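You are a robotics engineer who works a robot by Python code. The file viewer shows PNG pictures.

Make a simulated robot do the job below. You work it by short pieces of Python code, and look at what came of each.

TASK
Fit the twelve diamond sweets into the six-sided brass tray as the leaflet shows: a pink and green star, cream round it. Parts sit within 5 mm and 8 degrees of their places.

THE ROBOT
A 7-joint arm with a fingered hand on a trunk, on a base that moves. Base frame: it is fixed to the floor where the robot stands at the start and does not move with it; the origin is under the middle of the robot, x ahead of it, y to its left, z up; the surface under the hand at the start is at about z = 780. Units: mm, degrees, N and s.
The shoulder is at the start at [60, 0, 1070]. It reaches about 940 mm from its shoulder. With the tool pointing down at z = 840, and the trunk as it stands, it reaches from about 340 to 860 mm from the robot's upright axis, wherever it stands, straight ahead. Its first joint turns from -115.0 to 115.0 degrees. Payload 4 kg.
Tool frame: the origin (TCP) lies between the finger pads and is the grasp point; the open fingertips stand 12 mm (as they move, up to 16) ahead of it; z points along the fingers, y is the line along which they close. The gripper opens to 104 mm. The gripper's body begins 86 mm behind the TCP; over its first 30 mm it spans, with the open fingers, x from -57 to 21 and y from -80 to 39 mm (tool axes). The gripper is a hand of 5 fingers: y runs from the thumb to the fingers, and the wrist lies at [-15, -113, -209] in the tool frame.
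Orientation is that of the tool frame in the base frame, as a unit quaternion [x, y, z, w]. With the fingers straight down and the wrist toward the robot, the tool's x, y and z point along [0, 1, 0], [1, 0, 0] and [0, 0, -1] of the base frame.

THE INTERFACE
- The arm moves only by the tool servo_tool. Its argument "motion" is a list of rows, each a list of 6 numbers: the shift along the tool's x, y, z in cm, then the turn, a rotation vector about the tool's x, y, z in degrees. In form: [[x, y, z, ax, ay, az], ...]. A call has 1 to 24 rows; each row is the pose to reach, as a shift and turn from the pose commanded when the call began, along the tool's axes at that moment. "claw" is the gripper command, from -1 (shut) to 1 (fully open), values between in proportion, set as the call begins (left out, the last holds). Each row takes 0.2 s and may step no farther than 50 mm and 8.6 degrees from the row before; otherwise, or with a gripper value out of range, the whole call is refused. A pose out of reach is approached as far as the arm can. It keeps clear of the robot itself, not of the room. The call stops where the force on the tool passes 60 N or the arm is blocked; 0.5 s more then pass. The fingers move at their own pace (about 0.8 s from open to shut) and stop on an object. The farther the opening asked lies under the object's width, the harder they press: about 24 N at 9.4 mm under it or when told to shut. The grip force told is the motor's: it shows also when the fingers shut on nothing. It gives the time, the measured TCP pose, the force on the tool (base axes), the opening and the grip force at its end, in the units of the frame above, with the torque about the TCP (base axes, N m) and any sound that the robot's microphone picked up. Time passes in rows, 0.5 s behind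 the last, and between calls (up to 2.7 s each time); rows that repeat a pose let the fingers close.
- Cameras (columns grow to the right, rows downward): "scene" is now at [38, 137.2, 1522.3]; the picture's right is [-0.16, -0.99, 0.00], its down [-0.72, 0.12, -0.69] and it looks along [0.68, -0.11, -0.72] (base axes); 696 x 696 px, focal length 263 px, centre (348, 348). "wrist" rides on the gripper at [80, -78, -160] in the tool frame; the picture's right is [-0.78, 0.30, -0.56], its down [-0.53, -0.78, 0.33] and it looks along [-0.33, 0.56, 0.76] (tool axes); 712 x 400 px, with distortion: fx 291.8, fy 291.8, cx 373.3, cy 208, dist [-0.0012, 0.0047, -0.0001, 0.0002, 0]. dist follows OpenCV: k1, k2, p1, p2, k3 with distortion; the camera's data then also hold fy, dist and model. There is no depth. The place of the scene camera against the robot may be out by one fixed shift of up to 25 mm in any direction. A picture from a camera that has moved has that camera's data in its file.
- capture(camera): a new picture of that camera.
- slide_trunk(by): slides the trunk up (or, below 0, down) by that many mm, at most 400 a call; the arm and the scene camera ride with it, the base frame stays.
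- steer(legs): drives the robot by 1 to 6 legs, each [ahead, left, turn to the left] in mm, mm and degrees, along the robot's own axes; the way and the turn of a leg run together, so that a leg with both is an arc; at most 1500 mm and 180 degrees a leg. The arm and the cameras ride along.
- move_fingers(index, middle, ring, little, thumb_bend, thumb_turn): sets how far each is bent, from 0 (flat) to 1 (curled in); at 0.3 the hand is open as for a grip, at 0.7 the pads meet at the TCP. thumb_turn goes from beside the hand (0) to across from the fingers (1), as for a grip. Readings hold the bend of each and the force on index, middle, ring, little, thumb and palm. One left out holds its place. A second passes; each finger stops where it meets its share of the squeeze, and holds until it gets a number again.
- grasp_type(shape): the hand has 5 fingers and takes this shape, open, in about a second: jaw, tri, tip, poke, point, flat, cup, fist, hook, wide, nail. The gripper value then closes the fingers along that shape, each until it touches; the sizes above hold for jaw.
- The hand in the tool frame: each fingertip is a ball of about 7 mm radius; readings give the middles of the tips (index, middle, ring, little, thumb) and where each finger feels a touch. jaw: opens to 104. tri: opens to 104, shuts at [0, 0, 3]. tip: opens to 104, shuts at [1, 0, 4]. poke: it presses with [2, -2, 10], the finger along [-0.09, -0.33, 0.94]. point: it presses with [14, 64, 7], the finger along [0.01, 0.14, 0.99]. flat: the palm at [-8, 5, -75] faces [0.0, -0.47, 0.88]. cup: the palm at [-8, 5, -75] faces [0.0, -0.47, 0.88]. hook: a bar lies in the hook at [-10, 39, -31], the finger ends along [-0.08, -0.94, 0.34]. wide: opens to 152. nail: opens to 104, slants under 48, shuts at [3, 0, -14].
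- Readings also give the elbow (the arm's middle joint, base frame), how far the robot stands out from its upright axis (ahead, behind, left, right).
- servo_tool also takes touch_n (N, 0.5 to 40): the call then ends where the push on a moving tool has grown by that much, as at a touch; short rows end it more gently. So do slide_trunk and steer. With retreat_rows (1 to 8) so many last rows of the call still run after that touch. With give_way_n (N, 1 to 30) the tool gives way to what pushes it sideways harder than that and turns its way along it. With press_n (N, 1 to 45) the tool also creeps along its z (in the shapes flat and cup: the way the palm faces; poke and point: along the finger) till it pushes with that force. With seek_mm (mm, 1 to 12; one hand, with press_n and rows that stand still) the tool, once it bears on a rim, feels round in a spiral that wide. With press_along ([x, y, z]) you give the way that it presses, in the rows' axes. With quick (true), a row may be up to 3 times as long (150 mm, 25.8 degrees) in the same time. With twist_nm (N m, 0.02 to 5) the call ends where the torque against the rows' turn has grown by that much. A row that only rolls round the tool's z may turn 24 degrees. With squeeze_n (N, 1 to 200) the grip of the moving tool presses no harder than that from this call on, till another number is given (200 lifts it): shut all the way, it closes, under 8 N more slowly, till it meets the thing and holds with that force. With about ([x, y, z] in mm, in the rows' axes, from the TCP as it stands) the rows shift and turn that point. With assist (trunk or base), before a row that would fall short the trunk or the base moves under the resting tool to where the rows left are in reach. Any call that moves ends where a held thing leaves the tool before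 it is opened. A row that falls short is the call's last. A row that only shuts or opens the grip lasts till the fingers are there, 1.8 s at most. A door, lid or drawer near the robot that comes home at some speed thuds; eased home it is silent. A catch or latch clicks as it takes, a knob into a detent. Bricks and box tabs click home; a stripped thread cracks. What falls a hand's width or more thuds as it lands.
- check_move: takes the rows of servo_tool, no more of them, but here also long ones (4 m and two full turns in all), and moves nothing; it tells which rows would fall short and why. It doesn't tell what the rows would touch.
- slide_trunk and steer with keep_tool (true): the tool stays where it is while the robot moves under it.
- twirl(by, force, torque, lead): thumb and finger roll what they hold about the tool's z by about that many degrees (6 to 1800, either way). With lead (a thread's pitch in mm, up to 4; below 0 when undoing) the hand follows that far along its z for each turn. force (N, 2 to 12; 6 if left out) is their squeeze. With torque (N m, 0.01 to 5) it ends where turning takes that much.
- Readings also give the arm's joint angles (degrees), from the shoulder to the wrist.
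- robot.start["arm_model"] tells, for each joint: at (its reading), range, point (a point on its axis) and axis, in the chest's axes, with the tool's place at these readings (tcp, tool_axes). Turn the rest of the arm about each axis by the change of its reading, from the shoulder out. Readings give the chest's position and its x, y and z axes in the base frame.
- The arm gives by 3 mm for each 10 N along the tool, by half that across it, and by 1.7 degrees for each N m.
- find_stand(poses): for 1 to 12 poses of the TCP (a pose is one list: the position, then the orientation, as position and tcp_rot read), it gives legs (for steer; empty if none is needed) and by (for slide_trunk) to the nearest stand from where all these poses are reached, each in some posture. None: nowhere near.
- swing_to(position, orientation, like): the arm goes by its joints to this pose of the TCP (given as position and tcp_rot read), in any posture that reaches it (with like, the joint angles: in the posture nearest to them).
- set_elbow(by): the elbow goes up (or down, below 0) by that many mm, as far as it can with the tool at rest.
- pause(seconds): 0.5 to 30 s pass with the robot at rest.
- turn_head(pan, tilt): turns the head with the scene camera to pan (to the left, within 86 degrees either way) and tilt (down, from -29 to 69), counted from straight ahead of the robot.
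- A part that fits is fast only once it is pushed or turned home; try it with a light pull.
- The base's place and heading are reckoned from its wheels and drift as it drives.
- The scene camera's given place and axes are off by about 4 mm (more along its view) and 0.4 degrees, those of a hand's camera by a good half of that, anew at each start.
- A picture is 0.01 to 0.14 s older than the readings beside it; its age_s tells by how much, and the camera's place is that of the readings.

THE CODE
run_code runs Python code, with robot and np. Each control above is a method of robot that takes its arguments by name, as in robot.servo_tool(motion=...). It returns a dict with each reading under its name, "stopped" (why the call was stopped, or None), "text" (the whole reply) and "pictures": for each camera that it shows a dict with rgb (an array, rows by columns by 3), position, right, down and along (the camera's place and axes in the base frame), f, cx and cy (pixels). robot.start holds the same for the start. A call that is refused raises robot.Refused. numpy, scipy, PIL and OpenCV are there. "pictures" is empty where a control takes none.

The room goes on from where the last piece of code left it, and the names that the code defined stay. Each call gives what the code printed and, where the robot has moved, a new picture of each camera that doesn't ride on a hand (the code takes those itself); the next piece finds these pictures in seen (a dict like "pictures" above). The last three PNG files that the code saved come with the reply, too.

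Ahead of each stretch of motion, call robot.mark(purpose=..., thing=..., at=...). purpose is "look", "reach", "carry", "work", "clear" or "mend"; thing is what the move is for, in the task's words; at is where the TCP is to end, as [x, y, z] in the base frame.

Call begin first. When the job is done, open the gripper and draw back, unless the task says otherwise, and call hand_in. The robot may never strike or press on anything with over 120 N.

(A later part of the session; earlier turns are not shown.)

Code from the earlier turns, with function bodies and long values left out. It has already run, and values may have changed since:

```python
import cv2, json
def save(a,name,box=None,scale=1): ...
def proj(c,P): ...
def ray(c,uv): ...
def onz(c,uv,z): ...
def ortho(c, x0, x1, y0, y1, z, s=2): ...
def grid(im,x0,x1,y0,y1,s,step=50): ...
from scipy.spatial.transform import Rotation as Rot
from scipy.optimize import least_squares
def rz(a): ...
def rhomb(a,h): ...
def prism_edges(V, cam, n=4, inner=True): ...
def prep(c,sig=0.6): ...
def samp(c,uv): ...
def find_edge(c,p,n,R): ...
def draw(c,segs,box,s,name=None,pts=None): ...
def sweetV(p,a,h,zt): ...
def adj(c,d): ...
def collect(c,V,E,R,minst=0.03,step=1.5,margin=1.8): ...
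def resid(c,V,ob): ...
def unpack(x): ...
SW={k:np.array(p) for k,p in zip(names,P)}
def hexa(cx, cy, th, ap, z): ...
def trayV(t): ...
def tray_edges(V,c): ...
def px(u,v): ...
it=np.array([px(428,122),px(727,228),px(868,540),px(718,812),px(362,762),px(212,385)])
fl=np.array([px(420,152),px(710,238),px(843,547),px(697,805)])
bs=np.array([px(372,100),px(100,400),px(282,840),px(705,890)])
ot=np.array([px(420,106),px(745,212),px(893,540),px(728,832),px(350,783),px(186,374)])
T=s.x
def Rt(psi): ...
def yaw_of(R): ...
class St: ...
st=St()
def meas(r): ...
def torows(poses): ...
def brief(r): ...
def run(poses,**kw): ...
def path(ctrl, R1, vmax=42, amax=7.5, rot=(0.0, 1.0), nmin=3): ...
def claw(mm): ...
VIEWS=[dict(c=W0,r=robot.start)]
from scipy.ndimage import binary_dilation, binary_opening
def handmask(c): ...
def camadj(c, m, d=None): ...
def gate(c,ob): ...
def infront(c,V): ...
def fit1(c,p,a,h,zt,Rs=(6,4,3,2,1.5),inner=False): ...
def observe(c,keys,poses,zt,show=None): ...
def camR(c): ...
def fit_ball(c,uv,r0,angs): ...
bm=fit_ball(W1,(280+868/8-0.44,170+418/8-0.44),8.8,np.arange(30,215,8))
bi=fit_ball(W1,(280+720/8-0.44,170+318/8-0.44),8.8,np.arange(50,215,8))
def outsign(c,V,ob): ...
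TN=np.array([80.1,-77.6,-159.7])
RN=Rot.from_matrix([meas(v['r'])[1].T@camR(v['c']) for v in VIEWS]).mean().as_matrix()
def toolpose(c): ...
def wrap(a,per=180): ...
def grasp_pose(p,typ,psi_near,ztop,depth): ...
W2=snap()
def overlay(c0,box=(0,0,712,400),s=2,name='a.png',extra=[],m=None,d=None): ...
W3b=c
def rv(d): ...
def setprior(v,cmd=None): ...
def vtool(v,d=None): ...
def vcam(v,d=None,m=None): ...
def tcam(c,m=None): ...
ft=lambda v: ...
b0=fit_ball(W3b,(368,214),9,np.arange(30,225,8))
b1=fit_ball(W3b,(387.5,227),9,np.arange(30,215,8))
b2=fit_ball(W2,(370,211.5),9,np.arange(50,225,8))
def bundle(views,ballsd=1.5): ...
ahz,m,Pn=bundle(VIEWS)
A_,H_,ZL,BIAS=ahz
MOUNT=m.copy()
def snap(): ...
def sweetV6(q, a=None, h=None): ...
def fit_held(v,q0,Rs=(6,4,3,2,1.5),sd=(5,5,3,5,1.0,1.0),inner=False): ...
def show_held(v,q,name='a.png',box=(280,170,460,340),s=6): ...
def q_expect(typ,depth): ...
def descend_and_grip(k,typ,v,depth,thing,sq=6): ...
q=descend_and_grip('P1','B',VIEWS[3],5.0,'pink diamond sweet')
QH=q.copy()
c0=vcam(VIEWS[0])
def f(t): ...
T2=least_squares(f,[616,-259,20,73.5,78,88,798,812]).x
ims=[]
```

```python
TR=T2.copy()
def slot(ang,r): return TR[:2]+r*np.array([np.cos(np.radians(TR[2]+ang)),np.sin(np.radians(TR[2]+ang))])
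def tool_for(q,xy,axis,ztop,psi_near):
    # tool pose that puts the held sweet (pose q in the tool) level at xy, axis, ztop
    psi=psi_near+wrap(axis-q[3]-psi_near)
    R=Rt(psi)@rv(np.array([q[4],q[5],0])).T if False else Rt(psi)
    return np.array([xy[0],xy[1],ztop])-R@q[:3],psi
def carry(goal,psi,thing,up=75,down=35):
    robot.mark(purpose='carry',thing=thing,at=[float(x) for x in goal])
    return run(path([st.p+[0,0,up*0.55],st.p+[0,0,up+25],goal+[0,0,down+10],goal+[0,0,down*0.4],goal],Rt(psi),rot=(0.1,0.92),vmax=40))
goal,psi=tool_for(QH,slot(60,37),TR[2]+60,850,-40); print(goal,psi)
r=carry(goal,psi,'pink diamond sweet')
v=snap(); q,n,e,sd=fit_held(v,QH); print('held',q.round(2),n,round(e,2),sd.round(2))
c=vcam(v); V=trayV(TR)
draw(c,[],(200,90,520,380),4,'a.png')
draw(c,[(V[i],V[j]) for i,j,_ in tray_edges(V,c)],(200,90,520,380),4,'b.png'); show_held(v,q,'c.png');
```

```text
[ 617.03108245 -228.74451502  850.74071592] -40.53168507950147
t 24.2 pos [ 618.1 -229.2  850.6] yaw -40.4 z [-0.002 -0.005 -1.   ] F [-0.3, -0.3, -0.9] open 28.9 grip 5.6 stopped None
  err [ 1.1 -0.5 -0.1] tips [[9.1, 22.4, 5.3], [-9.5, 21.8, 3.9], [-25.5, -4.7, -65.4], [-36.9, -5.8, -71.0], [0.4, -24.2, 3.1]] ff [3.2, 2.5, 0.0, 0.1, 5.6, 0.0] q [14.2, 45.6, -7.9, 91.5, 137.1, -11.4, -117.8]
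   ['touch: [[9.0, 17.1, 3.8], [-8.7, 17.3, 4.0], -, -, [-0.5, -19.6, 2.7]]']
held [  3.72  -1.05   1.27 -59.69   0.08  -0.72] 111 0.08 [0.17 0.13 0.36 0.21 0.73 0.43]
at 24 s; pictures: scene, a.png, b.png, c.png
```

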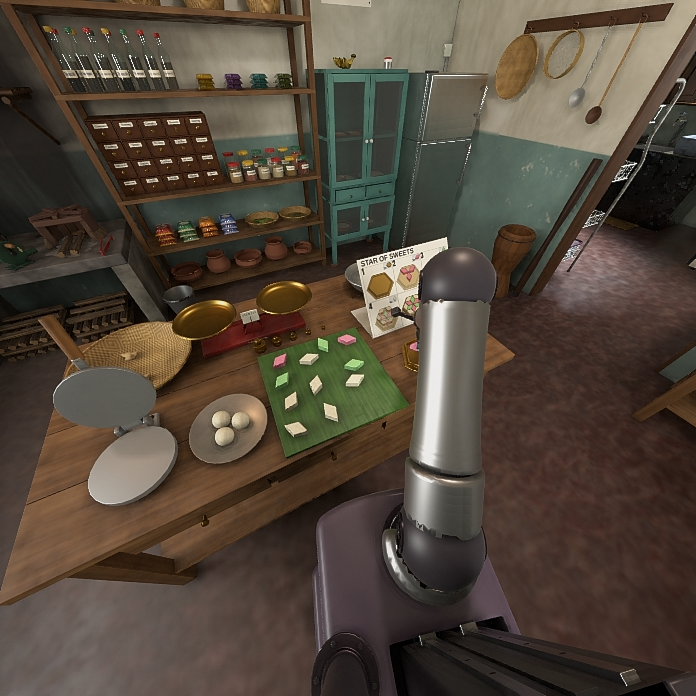

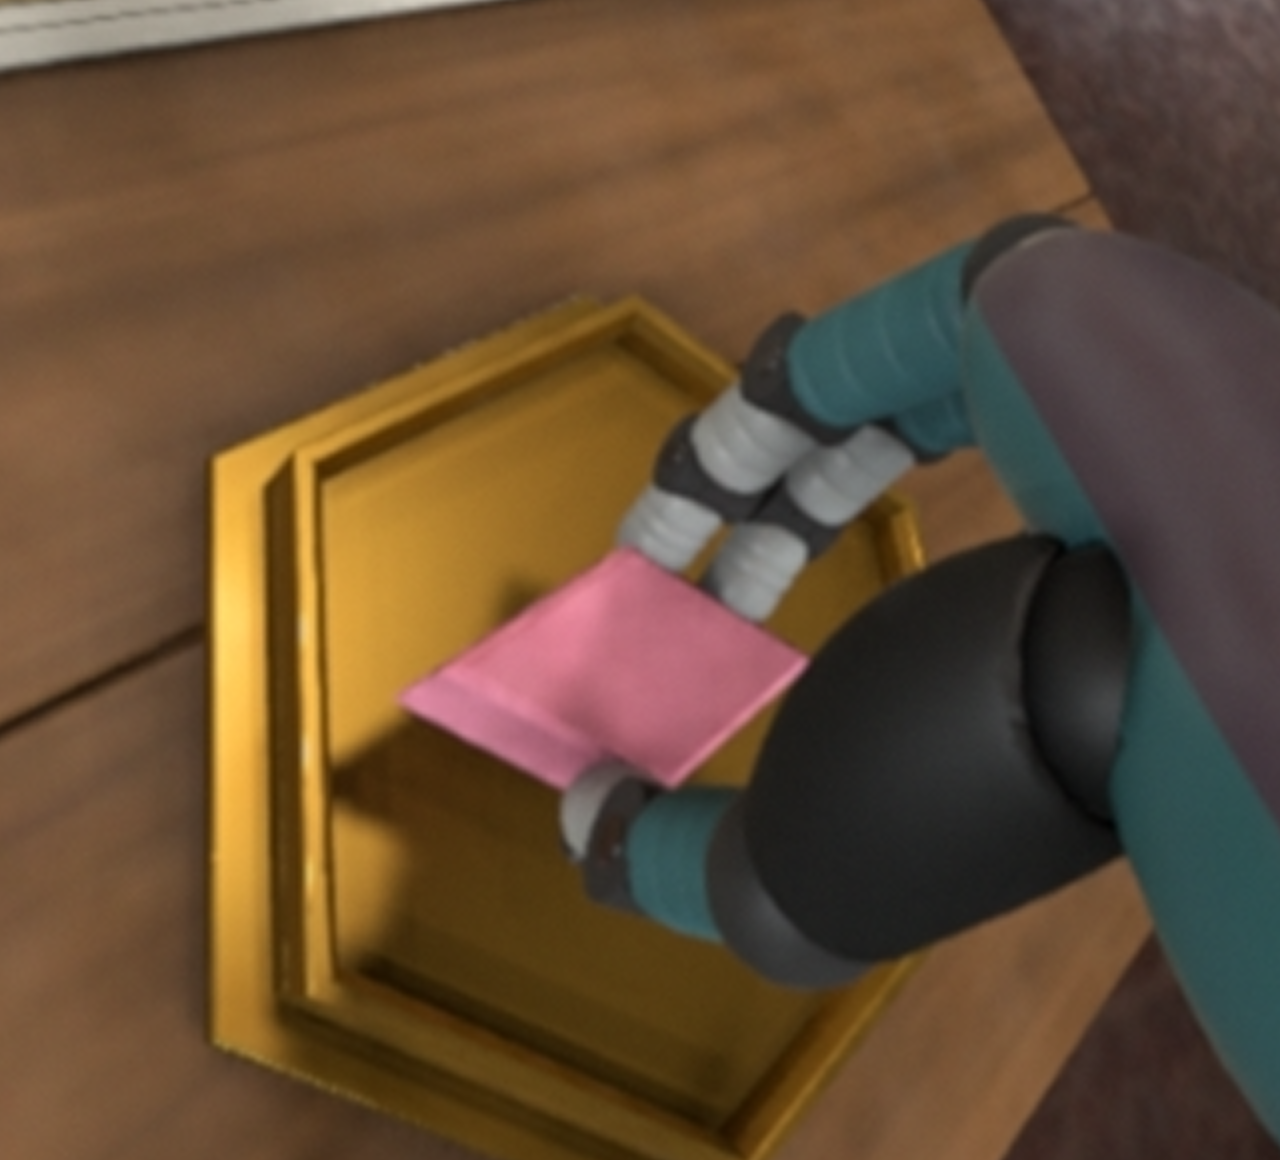

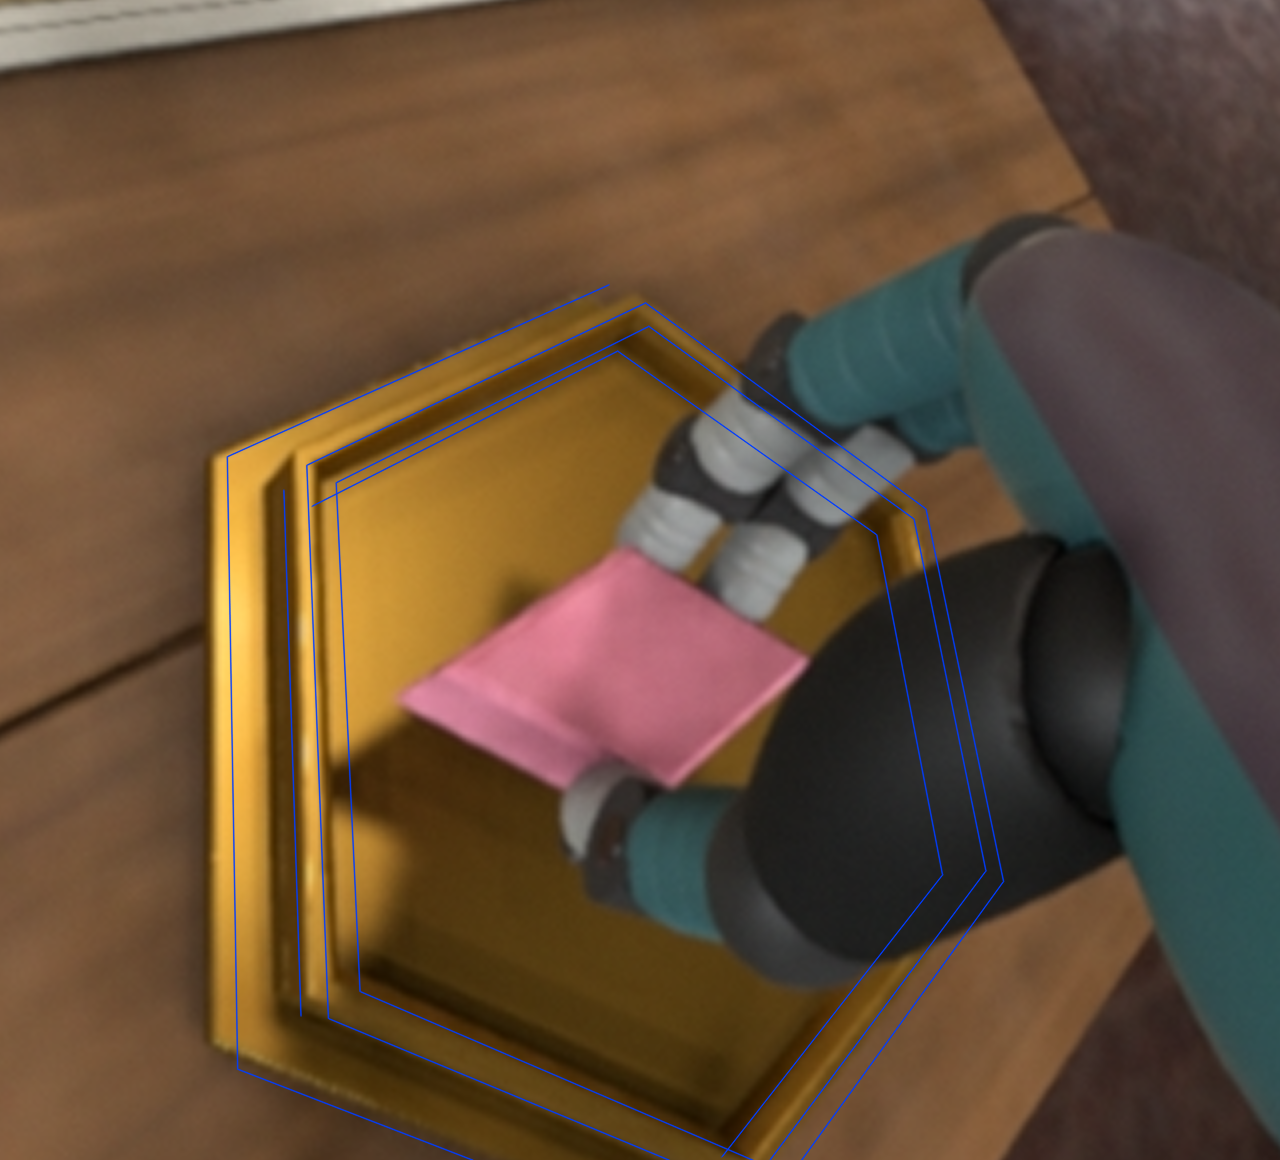

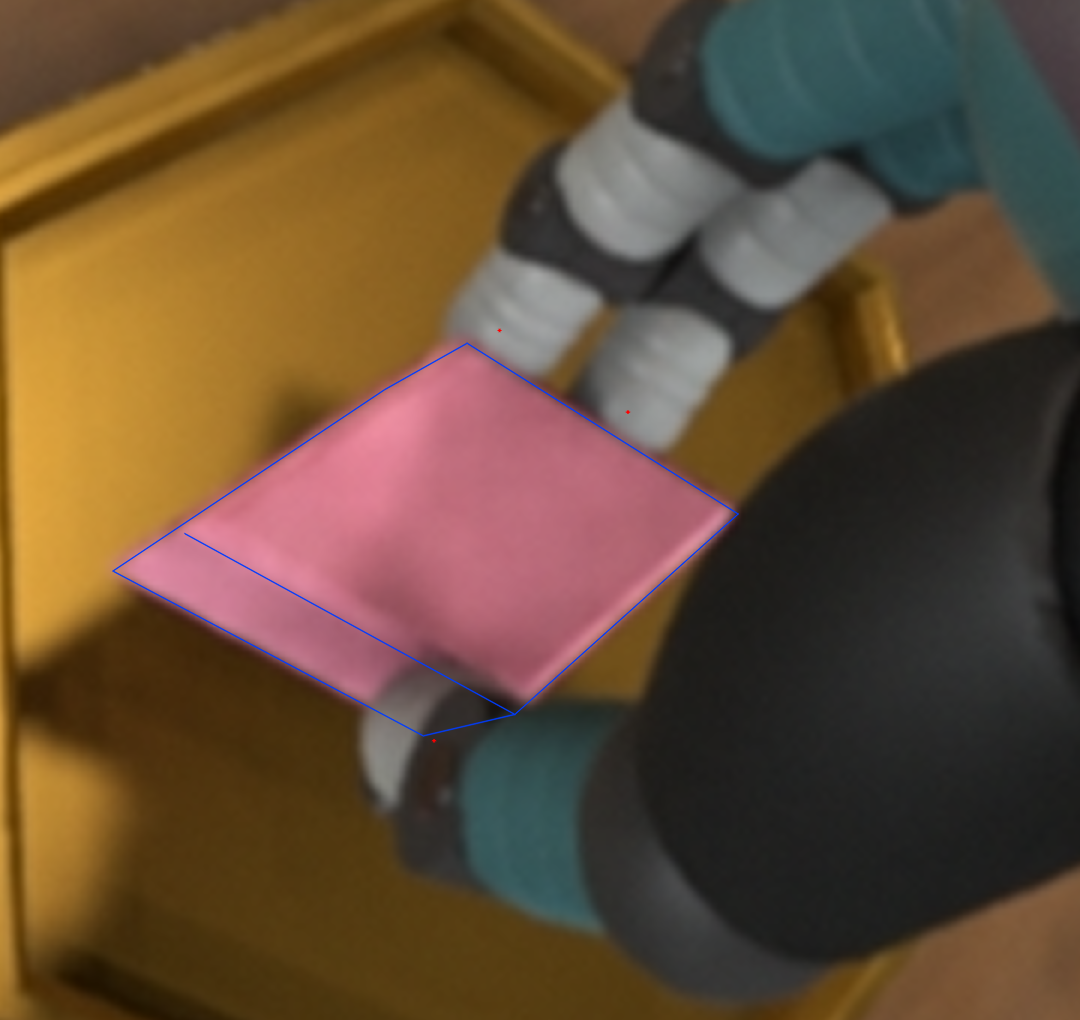

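```python
QH=q.copy(); V6=VIEWS[6]
def px6(u,v): return [200+(u+0.5)/4-0.5,90+(v+0.5)/4-0.5]
# rings: 0 top inner, 1 floor edge, 2 top outer, 3 outer foot, 4 plate edge
def trayV(t):
    cx,cy,th,ai,ait,aot,ao,ab,zb,zf,zt=t
    return np.vstack([hexa(cx,cy,th,ait,zt),hexa(cx,cy,th,ai,zf),hexa(cx,cy,th,aot,zt),hexa(cx,cy,th,ao,zb),hexa(cx,cy,th,ab,zb)])
pts6={0:[(316,462),(337,968),(633,311),(900,513),(730,1140)],1:[(617,340),(875,527)],2:[(297,450),(305,997),(636,295),(911,503),(750,1160)],3:[(265,487),(275,1015)],4:[(212,460),(213,1043),(580,297)]}
pts6={k:np.array([px6(*p) for p in v]) for k,v in pts6.items()}
pts0={0:it,1:fl,2:ot,4:bs,3:np.array([px(158,403),px(315,795)])}
def px3(u,v): return [405+(u+0.5)/6-0.5,65+(v+0.5)/6-0.5]
pts3={4:np.array([px3(68,152)]),3:np.array([px3(107,178)]),2:np.array([px3(345,60),px3(575,288),px3(172,121)]),1:np.array([px3(323,108),px3(528,306)])}
def f(x):
    t=x[:11]; V=trayV(t); r=[]
    for v,pts,d in[(VIEWS[0],pts0,VIEWS[0]['d']),(VIEWS[3],pts3,VIEWS[3]['d']),(V6,pts6,x[11:17])]:
        c=vcam(v,d)
        for k,pp in pts.items():
            q=proj(c,V[6*k:6*k+6])
            for p in pp: r+=list((q[np.argmin(np.linalg.norm(q-p,axis=1))]-p)/0.6)
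    return np.r_[r,x[11:14]/0.6,x[14:17]/0.15]
s=least_squares(f,[614,-259,20,73,74,78,79,88,796,798,811]+[0]*6,loss='soft_l1'); print(s.x.round(2),s.fun.round(1))
TR=s.x[:11].copy(); V6['d']=s.x[11:].copy()
V=trayV(TR)
c=vcam(V6); draw(c,[(V[i],V[j]) for i,j,_ in tray_edges(V,c)],(230,140,460,400),5,'a.png')
c=vcam(VIEWS[0]); draw(c,[(V[i],V[j]) for i,j,_ in tray_edges(V,c)],(275,175,390,290),9,'b.png')
c=vcam(VIEWS[3]); draw(c,[(V[i],V[j]) for i,j,_ in tray_edges(V,c)],(405,65,525,170),8,'c.png');
```

```text
[ 614.47 -263.34   19.81   71.89   74.12   78.64   78.24   87.99  787.19  799.62  807.95   -1.2    -1.4     0.54   -0.07    0.03    0.05] [ -0.1   1.5   2.3  -0.8   1.2  -0.6  -0.5   0.2   0.5  -0.6  -0.1  -0.6  -0.7   0.1   1.3   0.9   0.7  -0.8  -1.    0.7  -0.2   0.6   0.5  -0.3  -0.5   0.2
  -0.7   0.6   0.1  -0.8   0.3   0.6  -1.4   0.4   1.   -1.1   0.1  -0.7  -1.9   0.4  -0.4   0.7  -0.5  -0.2   0.4  -1.1  -0.4   0.5  -0.9   0.3  -2.4  -1.4
  -0.9  -0.5   0.3  -0.1   0.5   0.3   1.3   1.9   0.3   1.4   0.9   2.    0.1  -1.1   6.    4.4   0.4   0.4  -1.   -1.1  -1.4   0.5   2.   -1.1  -1.4   0.2
  -0.   -0.5  -0.6   9.4  -0.7   0.8  -0.5 -10.   -0.8  -1.    0.3  -1.6   1.5  -1.5  -2.   -2.3   0.9  -0.5   0.2   0.4]
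at 24 s; pictures: a.png, b.png, c.png
```

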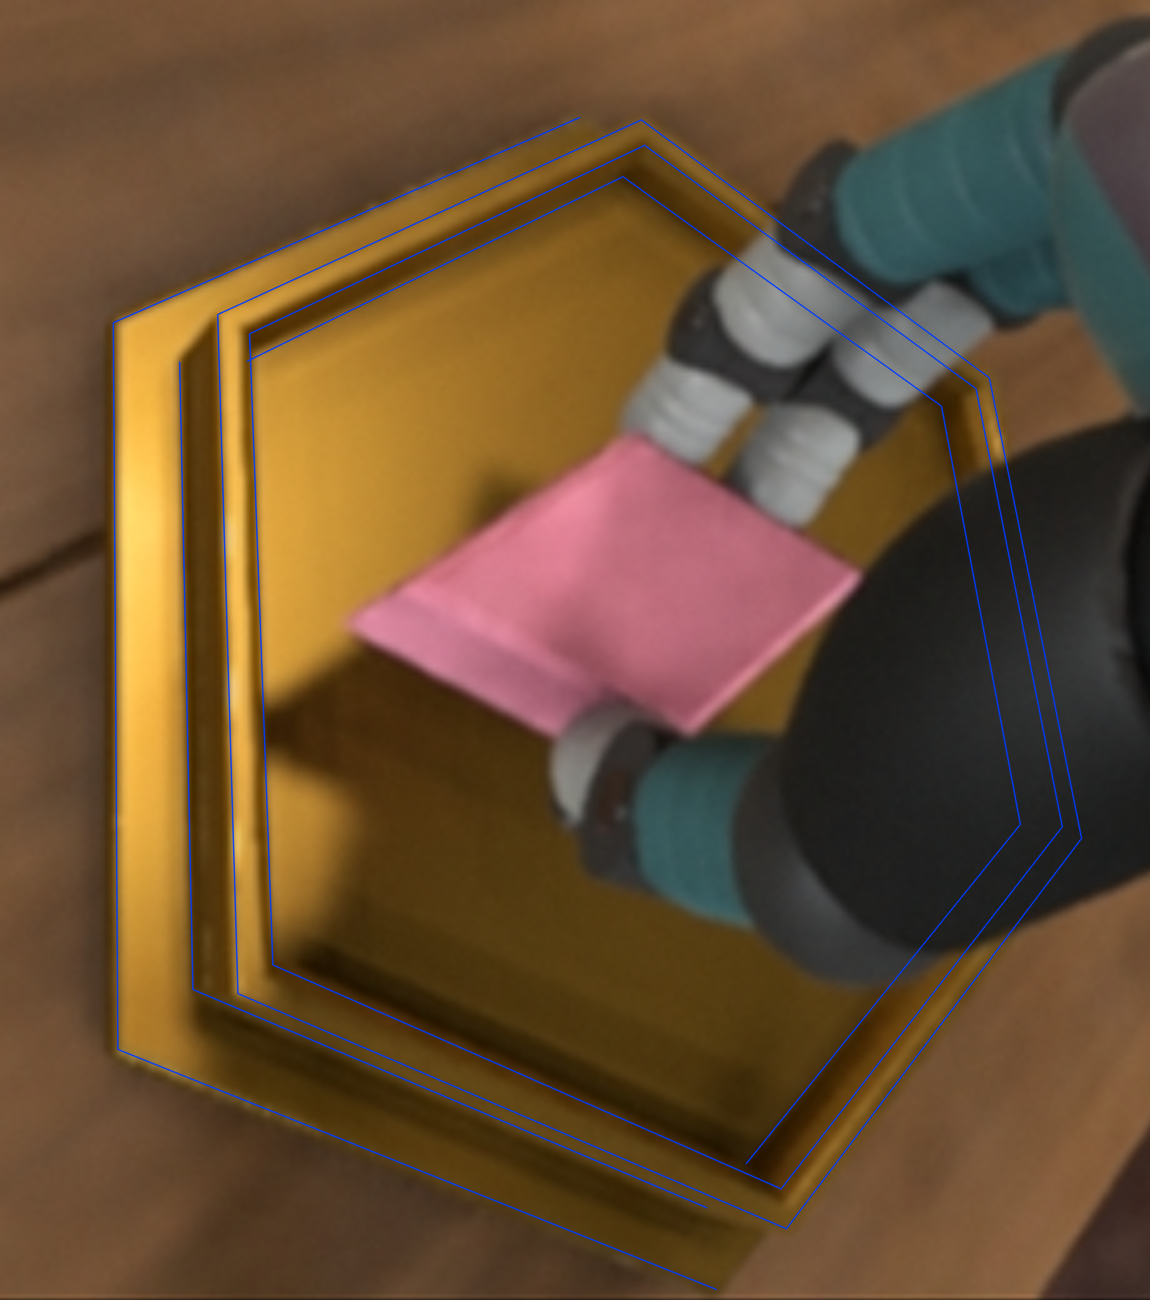

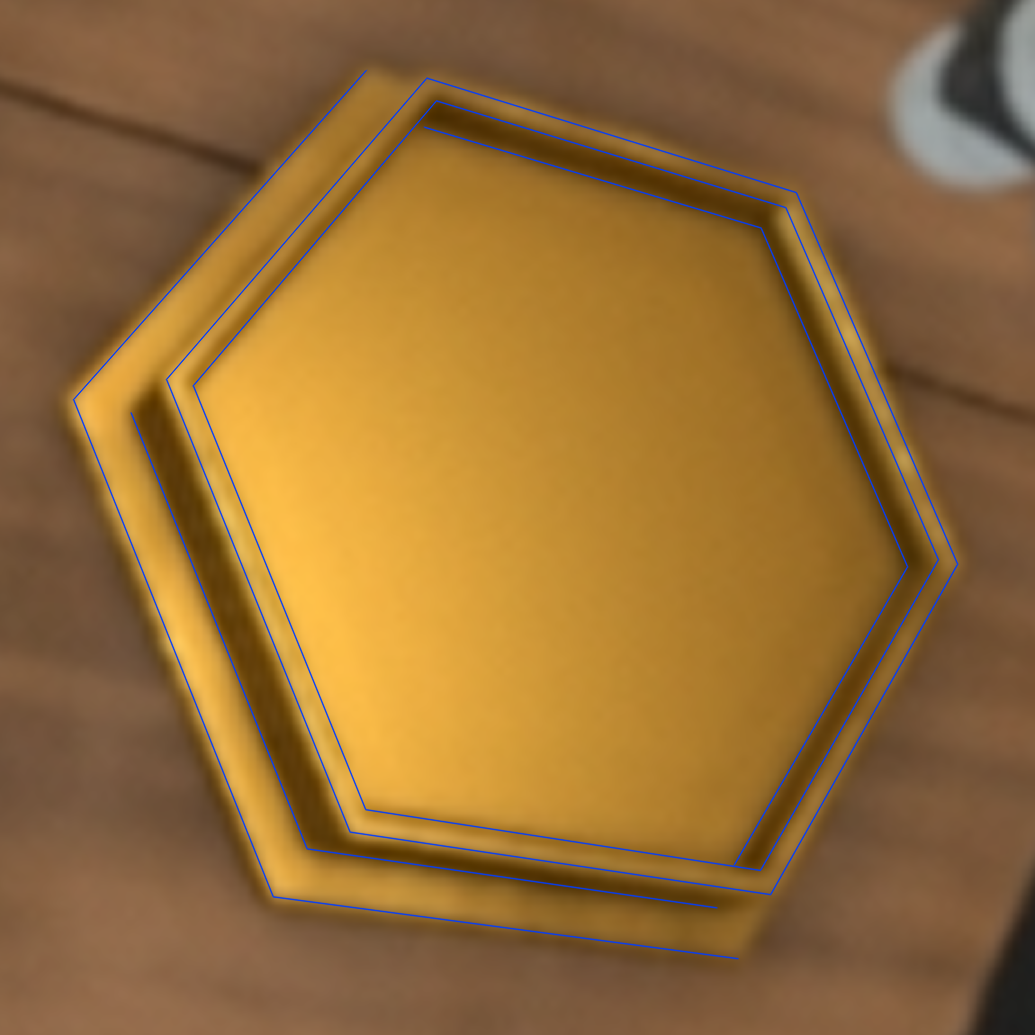

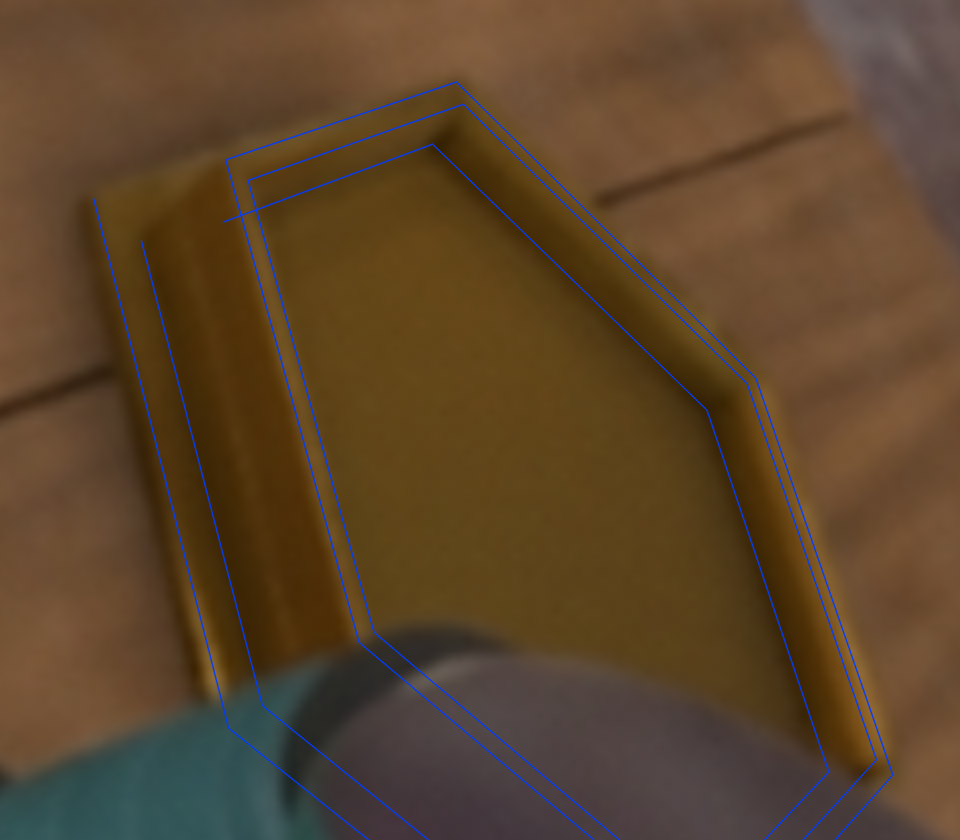

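```python
def classes(c):
    if '_cl' not in c:
        f=cv2.GaussianBlur(c['rgb'].astype(np.float32),(0,0),0.8)+1e-3; R,G,Bc=f[...,0],f[...,1],f[...,2]
        pink=(R>1.2*G)&(Bc>0.92*G)&(R>70); green=(G>1.05*R); cream=(G>0.85*R)&(Bc>0.62*R)&(G<=1.05*R)&(R>60)
        c['_cl']=dict(pink=pink,green=green,cream=cream,any=binary_dilation(binary_opening(pink|green|cream),iterations=3))
    return c['_cl']
def tray_obs(c,t,R=2.0,minst=0.025):
    V=trayV(t); C=c['position']; ctr=V[:6].mean(0); out=[]; H,Wd=c['rgb'].shape[:2]
    bad=handmask(c)|classes(c)['any']
    for i in range(6):
        j=(i+1)%6; m=(V[i]+V[j])/2; n3=(m-ctr)/np.linalg.norm(m-ctr); w=C-m; o=np.dot(n3,w)/w[2]
        # (ring, polarity outward: +1 gets brighter, -1 darker, 0 any)
        L=[]
        if o<-0.25: L+=[(0,1),(1,-1)]
        if o<-0.65: L+=[(2,0)]
        if o>0.15: L+=[(2,-1),(3,1)]
        if o>-0.25: L+=[(4,-1)]
        for ring,pol in L:
            a,b=6*ring+i,6*ring+j; A,Bq=proj(c,V[a]),proj(c,V[b]); Lp=np.linalg.norm(Bq-A)
            ts=np.linspace(0.08,0.92,max(3,int(Lp/2.5))); P3=V[a]+ts[:,None]*(V[b]-V[a]); p=proj(c,P3)
            d=(Bq-A)/Lp; n=np.array([d[1],-d[0]]); 
            if np.dot(proj(c,P3[0]+n3)-p[0],n)<0: n=-n
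            tt=np.arange(-R-1,R+1.01,0.25); v=samp(c,p[:,None]+tt[None,:,None]*n)
            dv=v[:,4:]-v[:,:-4]; tc=tt[2:-2]
            g=np.linalg.norm(dv,axis=-1) if pol==0 else np.clip(pol*(dv[...,0]+dv[...,1])/1.414,0,None)
            for s_,pp,gg in zip(ts,p,g):
                k=np.argmax(gg*np.exp(-0.5*(tc/(1.2*R))**2))
                while k+1<len(tc) and gg[k+1]>gg[k]: k+=1
                while k>0 and gg[k-1]>gg[k]: k-=1
                if k==0 or k==len(tc)-1 or gg[k]<minst: continue
                lo,hi=max(k-4,0),min(k+5,len(tc)); ww=np.clip(gg[lo:hi]-0.75*gg[k],0,None); q=pp+n*(ww*tc[lo:hi]).sum()/ww.sum()
                if 3<q[0]<Wd-4 and 3<q[1]<H-4 and not bad[int(round(q[1])),int(round(q[0]))]: out.append((a,b,s_,q[0],q[1],n[0],n[1]))
    return np.array(out).reshape(-1,7)
def rob(r): return np.sign(r)*np.sqrt(2*0.25*(np.sqrt(1+(r/0.5)**2)-1))
VIEWS[5]['o']=observe(vcam(VIEWS[5]),[k for k in SW if k!='P1'],SW,ZL+H_)
VIEWS[6]['o']=observe(vcam(VIEWS[6]),[k for k in SW if k!='P1'],SW,ZL+H_); print(list(VIEWS[5]['o']),list(VIEWS[6]['o']))
for v in VIEWS[2:4]: v['o'].pop('P1',None)
SW_P1=SW.pop('P1')
from scipy.sparse import lil_matrix
def bundle(views,ballsd=1.5,quiet=False):
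    global A_,H_,ZL,BIAS,MOUNT,TR
    ks=sorted({k for v in views for k in v.get('o',{})}); nv=len(views); nt=len(TR)
    x0=np.concatenate([[A_,H_,ZL,BIAS],MOUNT,TR]+[v['d'] for v in views]+[ALL[k] for k in ks]); o1=10+nt; o2=o1+6*nv
    sdv=np.array([v.get('sd',1.0) for v in views])[:,None]
    def f(x):
        a,h,z,bias=x[:4]; m=x[4:10]; t=x[10:o1]; D=x[o1:o2].reshape(nv,6); P=x[o2:].reshape(-1,3); r=[];b=[]; TV=trayV(t)
        for v,d in zip(views,D):
            c=vcam(v,d,m)
            for k,o in v.get('o',{}).items():
                ob=o[1]; V=sweetV(P[ks.index(k)],a,h,(t[9] if k[0]=='t' else z)+h); r.append((resid(c,V,ob)+bias*outsign(c,V,ob))/0.4)
            if 'to' in v: r.append(resid(c,TV,v['to'])/0.7)
            for T_,uv in v.get('balls',[]): b+=list((proj(tcam(v['c'],m),T_)-uv)/ballsd)
            if 'contact' in v:
                p,R=vtool(v,d); b.append(((p+R@v['contact'][0])[2]-v['contact'][1]-z-h)/0.8)
        f.b=b
        return np.r_[rob(np.concatenate(r)),m[:3]/2.5,m[3:]/0.25,(D[:,:3]/0.6/sdv).ravel(),(D[:,3:]/0.12/sdv).ravel(),bias/0.5,b]
    s=least_squares(f,x0,max_nfev=12); x=s.x; f(x); sd=np.sqrt(np.diag(np.linalg.inv(s.jac.T@s.jac)))
    A_,H_,ZL,BIAS=x[:4]; MOUNT=x[4:10].copy(); TR=x[10:o1].copy(); D=x[o1:o2].reshape(nv,6)
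    for v,d in zip(views,D): v['d']=d.copy()
    for k,p in zip(ks,x[o2:].reshape(-1,3)):
        ALL[k]=p.copy()
        if k in SW: SW[k]=p.copy()
    if not quiet:
        print('a,h,z,bias',x[:4].round(2),sd[:4].round(2),'mount',MOUNT.round(2),sd[4:10].round(2),'med',round(np.median(abs(s.fun))*0.4,3),'b',np.round(f.b,1))
        print('tray',TR.round(2),sd[10:o1].round(2)); print(D.round(2))
ALL=dict(SW)
for itn in range(2):
    for i in(0,3,5,6): VIEWS[i]['to']=tray_obs(vcam(VIEWS[i]),TR)
    bundle([VIEWS[i] for i in(0,1,2,3,5,6)],quiet=itn==0)
V=trayV(TR)
for i,box,s_,nm in[(6,(230,140,460,400),5,'a.png'),(0,(275,175,390,290),9,'b.png')]:
    c=vcam(VIEWS[i]); draw(c,[(V[a],V[b]) for a,b,_ in tray_edges(V,c)],box,s_,nm,pts=VIEWS[i]['to'][:,3:5])
```

```text
['G1', 'C1', 'C2', 'C4'] []
a,h,z,bias [ 39.83  19.28 794.95   0.25] [0.09 0.08 0.68 0.03] mount [-1.22  2.66  3.92 -0.17  0.39 -0.11] [0.44 0.49 0.78 0.09 0.07 0.1 ] med 0.118 b [ 0.3  0.2 -1.   0.8 -1.5  1.   1.1  0.1 -0.2 -0.7  0.1]
tray [ 615.28 -262.85   19.44   71.6    74.44   78.96   78.83   88.06  787.12  797.98  807.45] [0.6  0.61 0.17 0.3  0.22 0.19 0.22 0.21 0.72 0.77 0.72]
[[ 0.63  1.67  1.11 -0.09  0.27  0.17]
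 [ 0.12 -0.35  0.46 -0.3   0.35 -0.16]
 [ 0.41 -0.35  0.89 -0.12  0.25 -0.1 ]
 [-0.56  0.04 -0.84 -0.29 -0.37  0.03]
 [-0.4  -0.95 -1.26 -0.15 -0.5  -0.  ]
 [-0.04 -0.2   0.   -0.07  0.11 -0.02]]
at 24 s; pictures: a.png, b.png
```

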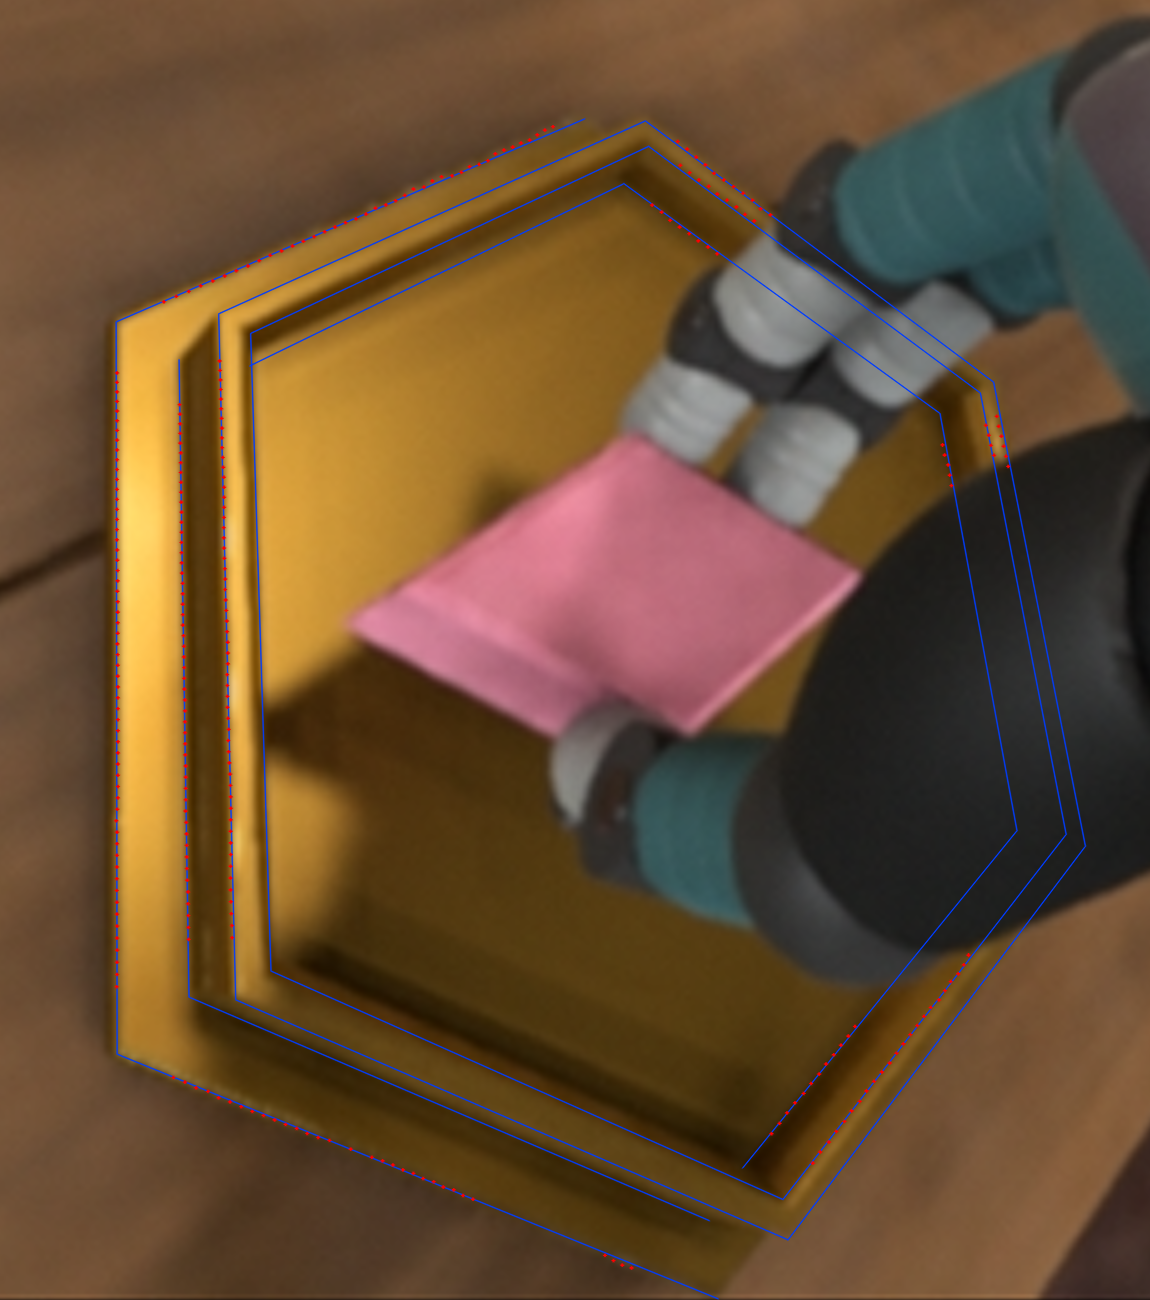

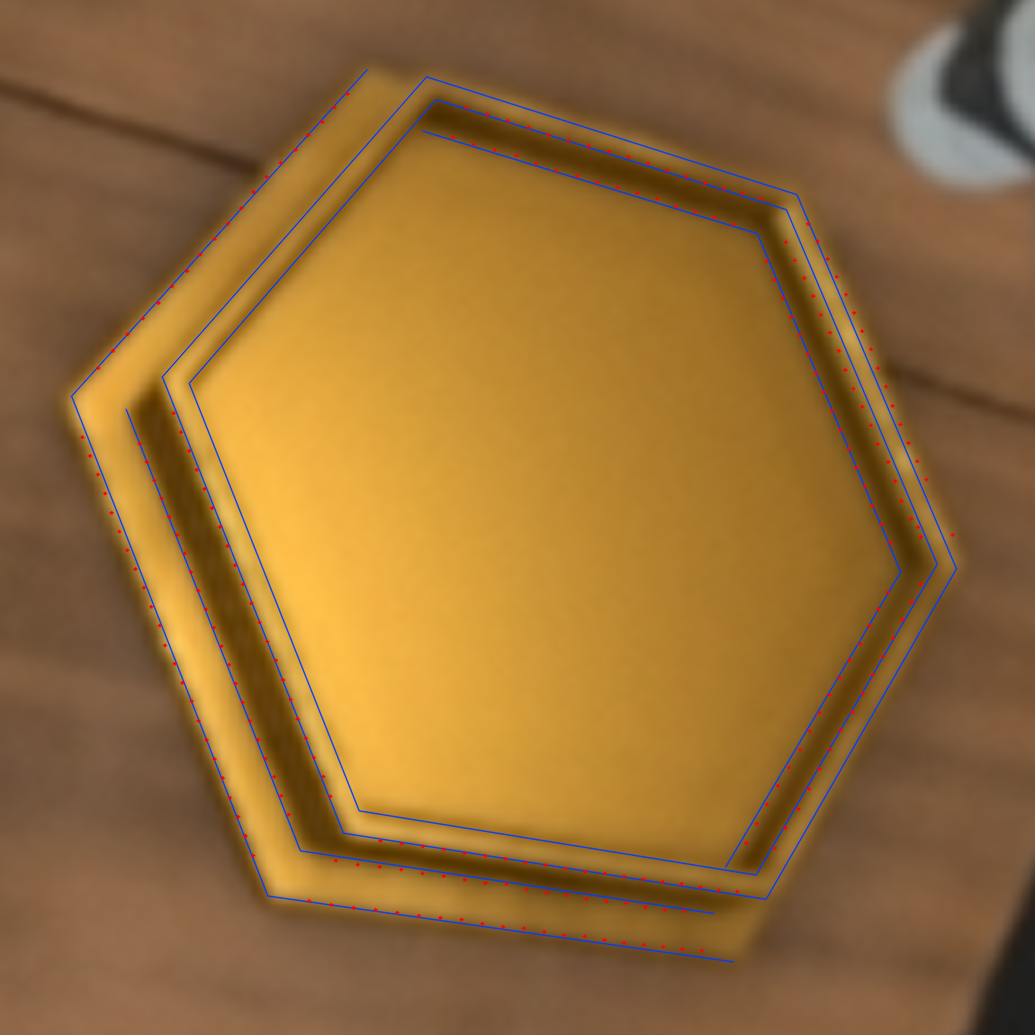

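```python
KI=np.zeros(4)
def setK(o,c,ki):
    o['f']=c['f']*(1+ki[0]/100); o['fy']=c['fy']*(1+ki[0]/100); o['cx']=c['cx']+ki[1]; o['cy']=c['cy']+ki[2]; o['dist']=c['dist']+np.array([ki[3]/100,0,0,0,0])
def vcam(v,d=None,m=None):
    m=MOUNT if m is None else m
    c=v['c']; prep(c); handmask(c); classes(c); o=dict(c); p,R=vtool(v,d); setK(o,c,m[6:])
    o['position']=p+R@(TN+RN@m[:3]); o['right'],o['down'],o['along']=(R@RN@rv(m[3:6])).T
    return o
def tcam(c,m=None):
    m=MOUNT if m is None else m
    prep(c); handmask(c); classes(c); o=dict(c); setK(o,c,m[6:]); o['position']=TN+RN@m[:3]; o['right'],o['down'],o['along']=(RN@rv(m[3:6])).T
    return o
MOUNT=np.r_[MOUNT[:6],np.zeros(4)]
def bundle(views,ballsd=1.5,quiet=False,ksd=(1,2,2,1),rsd=0.12):
    global A_,H_,ZL,BIAS,MOUNT,TR
    ks=sorted({k for v in views for k in v.get('o',{})}); nv=len(views); nt=len(TR)
    x0=np.concatenate([[A_,H_,ZL,BIAS],MOUNT,TR]+[v['d'] for v in views]+[ALL[k] for k in ks]); o0=14; o1=o0+nt; o2=o1+6*nv
    sdv=np.array([v.get('sd',1.0) for v in views])[:,None]
    def f(x):
        a,h,z,bias=x[:4]; m=x[4:o0]; t=x[o0:o1]; D=x[o1:o2].reshape(nv,6); P=x[o2:].reshape(-1,3); r=[];b=[]; TV=trayV(t)
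        for v,d in zip(views,D):
            c=vcam(v,d,m)
            for k,o in v.get('o',{}).items():
                ob=o[1]; V=sweetV(P[ks.index(k)],a,h,(t[9] if k[0]=='t' else z)+h); r.append((resid(c,V,ob)+bias*outsign(c,V,ob))/0.4)
            if 'to' in v: r.append(resid(c,TV,v['to'])/0.8)
            for T_,uv in v.get('balls',[]): b+=list((proj(tcam(v['c'],m),T_)-uv)/ballsd)
            if 'contact' in v:
                p,R=vtool(v,d); b.append(((p+R@v['contact'][0])[2]-v['contact'][1]-z-h)/0.8)
        f.b=b
        return np.r_[rob(np.concatenate(r)),m[:3]/2.5,m[3:6]/0.25,m[6:]/np.array(ksd),(D[:,:3]/0.6/sdv).ravel(),(D[:,3:]/rsd/sdv).ravel(),bias/0.5,b]
    s=least_squares(f,x0,max_nfev=12); x=s.x; f(x); sd=np.sqrt(np.diag(np.linalg.inv(s.jac.T@s.jac)))
    A_,H_,ZL,BIAS=x[:4]; MOUNT=x[4:o0].copy(); TR=x[o0:o1].copy(); D=x[o1:o2].reshape(nv,6)
    for v,d in zip(views,D): v['d']=d.copy()
    for k,p in zip(ks,x[o2:].reshape(-1,3)):
        ALL[k]=p.copy()
        if k in SW: SW[k]=p.copy()
    if not quiet:
        print('cost',round(s.cost,1),'a,h,z,bias',x[:4].round(2),sd[:4].round(2),'\nmount',MOUNT.round(2),sd[4:o0].round(2),'med',round(np.median(abs(s.fun))*0.4,3),'b',np.round(f.b,1))
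        print('tray',TR.round(2),sd[o0:o1].round(2)); print(D.round(2))
VS=[VIEWS[i] for i in(0,1,2,3,5,6)]
bundle(VS,ksd=(1e-3,1e-3,1e-3,1e-3))
bundle(VS,ksd=(2,4,4,2))
```

```text
cost 492.6 a,h,z,bias [ 39.83  19.28 794.98   0.25] [0.09 0.08 0.69 0.03] 
mount [-1.19  2.69  3.93 -0.17  0.38 -0.11  0.   -0.   -0.   -0.  ] [0.44 0.49 0.79 0.09 0.07 0.1  0.   0.   0.   0.  ] med 0.114 b [ 0.3  0.2 -1.   0.8 -1.5  1.   1.1  0.1 -0.2 -0.6  0.1]
tray [ 615.33 -262.86   19.44   71.62   74.44   78.96   78.85   88.08  787.06  797.87  807.36] [0.6  0.62 0.18 0.33 0.23 0.2  0.23 0.22 0.73 0.78 0.72]
[[ 0.6   1.68  1.11 -0.1   0.27  0.17]
 [ 0.13 -0.35  0.47 -0.3   0.34 -0.16]
 [ 0.42 -0.35  0.91 -0.12  0.25 -0.1 ]
 [-0.56  0.03 -0.84 -0.29 -0.37  0.03]
 [-0.39 -0.95 -1.25 -0.14 -0.49 -0.  ]
 [-0.02 -0.2  -0.03 -0.06  0.09 -0.02]]
cost 414.6 a,h,z,bias [ 40.33  19.44 794.8    0.15] [0.1  0.09 0.69 0.04] 
mount [-1.71  2.97  3.19  0.2  -0.08 -0.13  0.35 -3.11 -1.68  0.25] [0.45 0.5  0.86 0.1  0.1  0.1  0.16 0.44 0.28 0.08] med 0.102 b [ 0.3  0.1 -1.1  0.7 -1.5  0.9  1.   0.1 -0.3 -0.7  0. ]
tray [ 615.64 -263.4    19.5    71.78   74.33   78.8    78.65   87.9   786.85  797.43  807.15] [0.61 0.67 0.18 0.33 0.24 0.22 0.25 0.24 0.74 0.8  0.74]
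[[ 0.17  1.01 -0.16  0.04  0.13  0.08]
 [ 0.24 -0.2   0.24 -0.1   0.28  0.01]
 [ 0.66 -0.1   0.76 -0.01  0.18  0.09]
 [-0.52  0.6   0.08 -0.26 -0.18 -0.03]
 [-0.43 -0.37 -0.44 -0.19 -0.3  -0.02]
 [ 0.16 -0.98 -0.17 -0.    0.11 -0.04]]
at 24 s; pictures: none, as the robot has not moved
```

```python
def held_world(v,q):
    p,R=vtool(v); Rs=R@rv(np.array([q[4],q[5],0]))@Rt(0).T@rz(q[3])
    top=p+R@q[:3]; bot=top-Rs[:,2]*H_
    return top,bot,np.degrees(np.arctan2(Rs[1,0],Rs[0,0])),Rs[:,2]
def aim(v,q,xy,axis,zbot):
    # commanded pose that brings the held sweet's underside to xy, zbot with its long axis along axis
    top,bot,ax,up=held_world(v,q); p,R=vtool(v); da=wrap(axis-ax)
    mid=(top+bot)/2
    pn=np.r_[xy,zbot+H_/2]+rz(da)@(p-mid)
    return st.p+(pn-p),rz(da)@st.R
def lower(goal,R,slow=2.0,over=2.0,step=0.8,touch=2.0):
    p0=st.p.copy(); R0=st.R.copy(); d=p0[2]-(goal[2]+slow); n=max(2,int(np.ceil(d/5)))+1
    w=np.ones(n); w[0]=0.7; w[-1]=0.45; f=np.cumsum(w)/w.sum(); rvv=Rot.from_matrix(R0.T@R).as_rotvec(); poses=[]
    for a in f:
        g=min(1,a/0.45); g=g*g*(3-2*g)
        poses.append((np.r_[p0[:2]+g*(goal[:2]-p0[:2]),p0[2]-a*d],R0@Rot.from_rotvec(rvv*g).as_matrix()))
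    for z in np.arange(goal[2]+slow-step,goal[2]-over-1e-6,-step): poses.append((np.r_[goal[:2],z],R))
    return run(poses,touch_n=touch)
q,n,e,sd=fit_held(V6,QH); print(q.round(2),n,e,sd.round(2)); QH=q
print(held_world(V6,q))
goal,R=aim(V6,q,slot(60,A_*0.866+1.1),TR[2]+60,TR[9]); print(goal,yaw_of(R),st.p)
robot.mark(purpose='carry',thing='pink diamond sweet',at=[float(x) for x in goal])
r=lower(goal,R,slow=2.5,over=3)
def localize(v,sd=1.5,rsd=0.2,Rs=(3,2,1.5),use_tray=True):
    for R in Rs:
        c=vcam(v); obs={}
        for k,p in list(SW.items())+list(PL.items()):
            V=sweetV(p,A_,H_,(TR[9] if k in PL else ZL)+H_)
            if infront(c,V):
                ob=sweet_obs(c,v,k,V,R)
                if len(ob)>12: obs[k]=(V,ob,outsign(c,V,ob))
        to=tray_obs(c,TR,R=max(R,2)) if use_tray and infront(c,trayV(TR)) else np.zeros((0,7)); TV=trayV(TR)
        def f(d):
            c=vcam(v,d)
            return np.r_[rob(np.concatenate([(resid(c,V,ob)+BIAS*sg)/0.4 for V,ob,sg in obs.values()]+[resid(c,TV,to)/0.8])),d[:3]/sd,d[3:]/rsd]
        s=least_squares(f,v['d']); v['d']=s.x
    v['to']=to; v['obs']=obs
    return s.x.round(2),np.sqrt(np.diag(np.linalg.inv(s.jac.T@s.jac))).round(2),len(to),{k:len(o[1]) for k,o in obs.items()}
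PL={}
def sweet_obs(c,v,k,V,R): return gate(c,collect(c,V,prism_edges(V,c,inner=False),R,minst=0.035))
v=snap(); print(localize(v)); q,n,e,sd=fit_held(v,QH); print('held',q.round(2),n,round(e,2)); print(held_world(v,q),slot(60,A_*0.866+1.1))
def show_tray(v,q=None,name='a.png',box=(210,110,480,390),s=4.5,lines=True):
    c=vcam(v); V=trayV(TR); segs=[(V[a],V[b]) for a,b,_ in tray_edges(V,c)]
    for k,p in PL.items():
        V=sweetV(p,A_,H_,TR[9]+H_); segs+=[(V[i],V[(i+1)%4]) for i in range(4)]
    if q is not None:
        p,R=vtool(v); V=sweetV6(q)@R.T+p; segs+=[(V[i],V[j]) for i,j,_ in prism_edges(V,c)]
    return draw(c,segs if lines else [],box,s,name)
show_tray(v,q); show_tray(v,q,'b.png',lines=False);
```

```text
[  3.1    0.08   2.96 -59.61  -0.25  -1.11] 112 0.08121139969921684 [0.17 0.13 0.36 0.21 0.73 0.43]
(array([ 619.34349973, -227.61217379,  847.58316802]), array([ 619.11373047, -228.01518732,  828.1498594 ]), np.float64(-100.03859482423296), array([0.01182011, 0.02073238, 0.99971519]))
[ 619.99238955 -228.8949841   820.02362976] -40.991542201068164 [ 617.03108245 -228.74451502  850.74071592]
t 27.1 pos [ 619.7 -228.4  820.2] yaw -40.8 z [-0.002 -0.001 -1.   ] F [-0.2, -1.2, 0.6] open 29.2 grip 5.8 stopped stopped in row 12: the force on the tool changed by as much as was asked; the commanded pose now lies on the row's line, as far along as the tool got
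  err [0. 0. 0.] tips [[9.1, 22.4, 5.3], [-9.5, 21.8, 3.9], [-25.5, -4.7, -65.4], [-36.9, -5.8, -71.0], [-1.0, -24.0, 3.1]] ff [3.5, 2.6, 0.0, 0.1, 5.6, 0.0] q [11.4, 50.0, -11.7, 90.5, 135.8, -8.3, -113.3]
   ['touch: [[8.8, 16.5, 3.9], [-9.0, 16.3, 2.8], -, -, [-1.4, -18.4, 3.4]]']
(array([-0.16, -1.66,  0.12,  0.01,  0.26, -0.07]), array([0.14, 0.06, 0.15, 0.1 , 0.12, 0.08]), 370, {})
held [  0.86   1.94   6.01 -59.49   1.48  -0.01] 101 0.13
(array([ 621.79777504, -230.8595966 ,  814.68074494]), array([ 621.29374929, -230.5576148 ,  795.25078192]), np.float64(-100.4048883841059), array([ 0.02592879, -0.01553497,  0.99954308])) [ 622.20666417 -227.97987241]
at 27 s; pictures: scene, a.png, b.png
```

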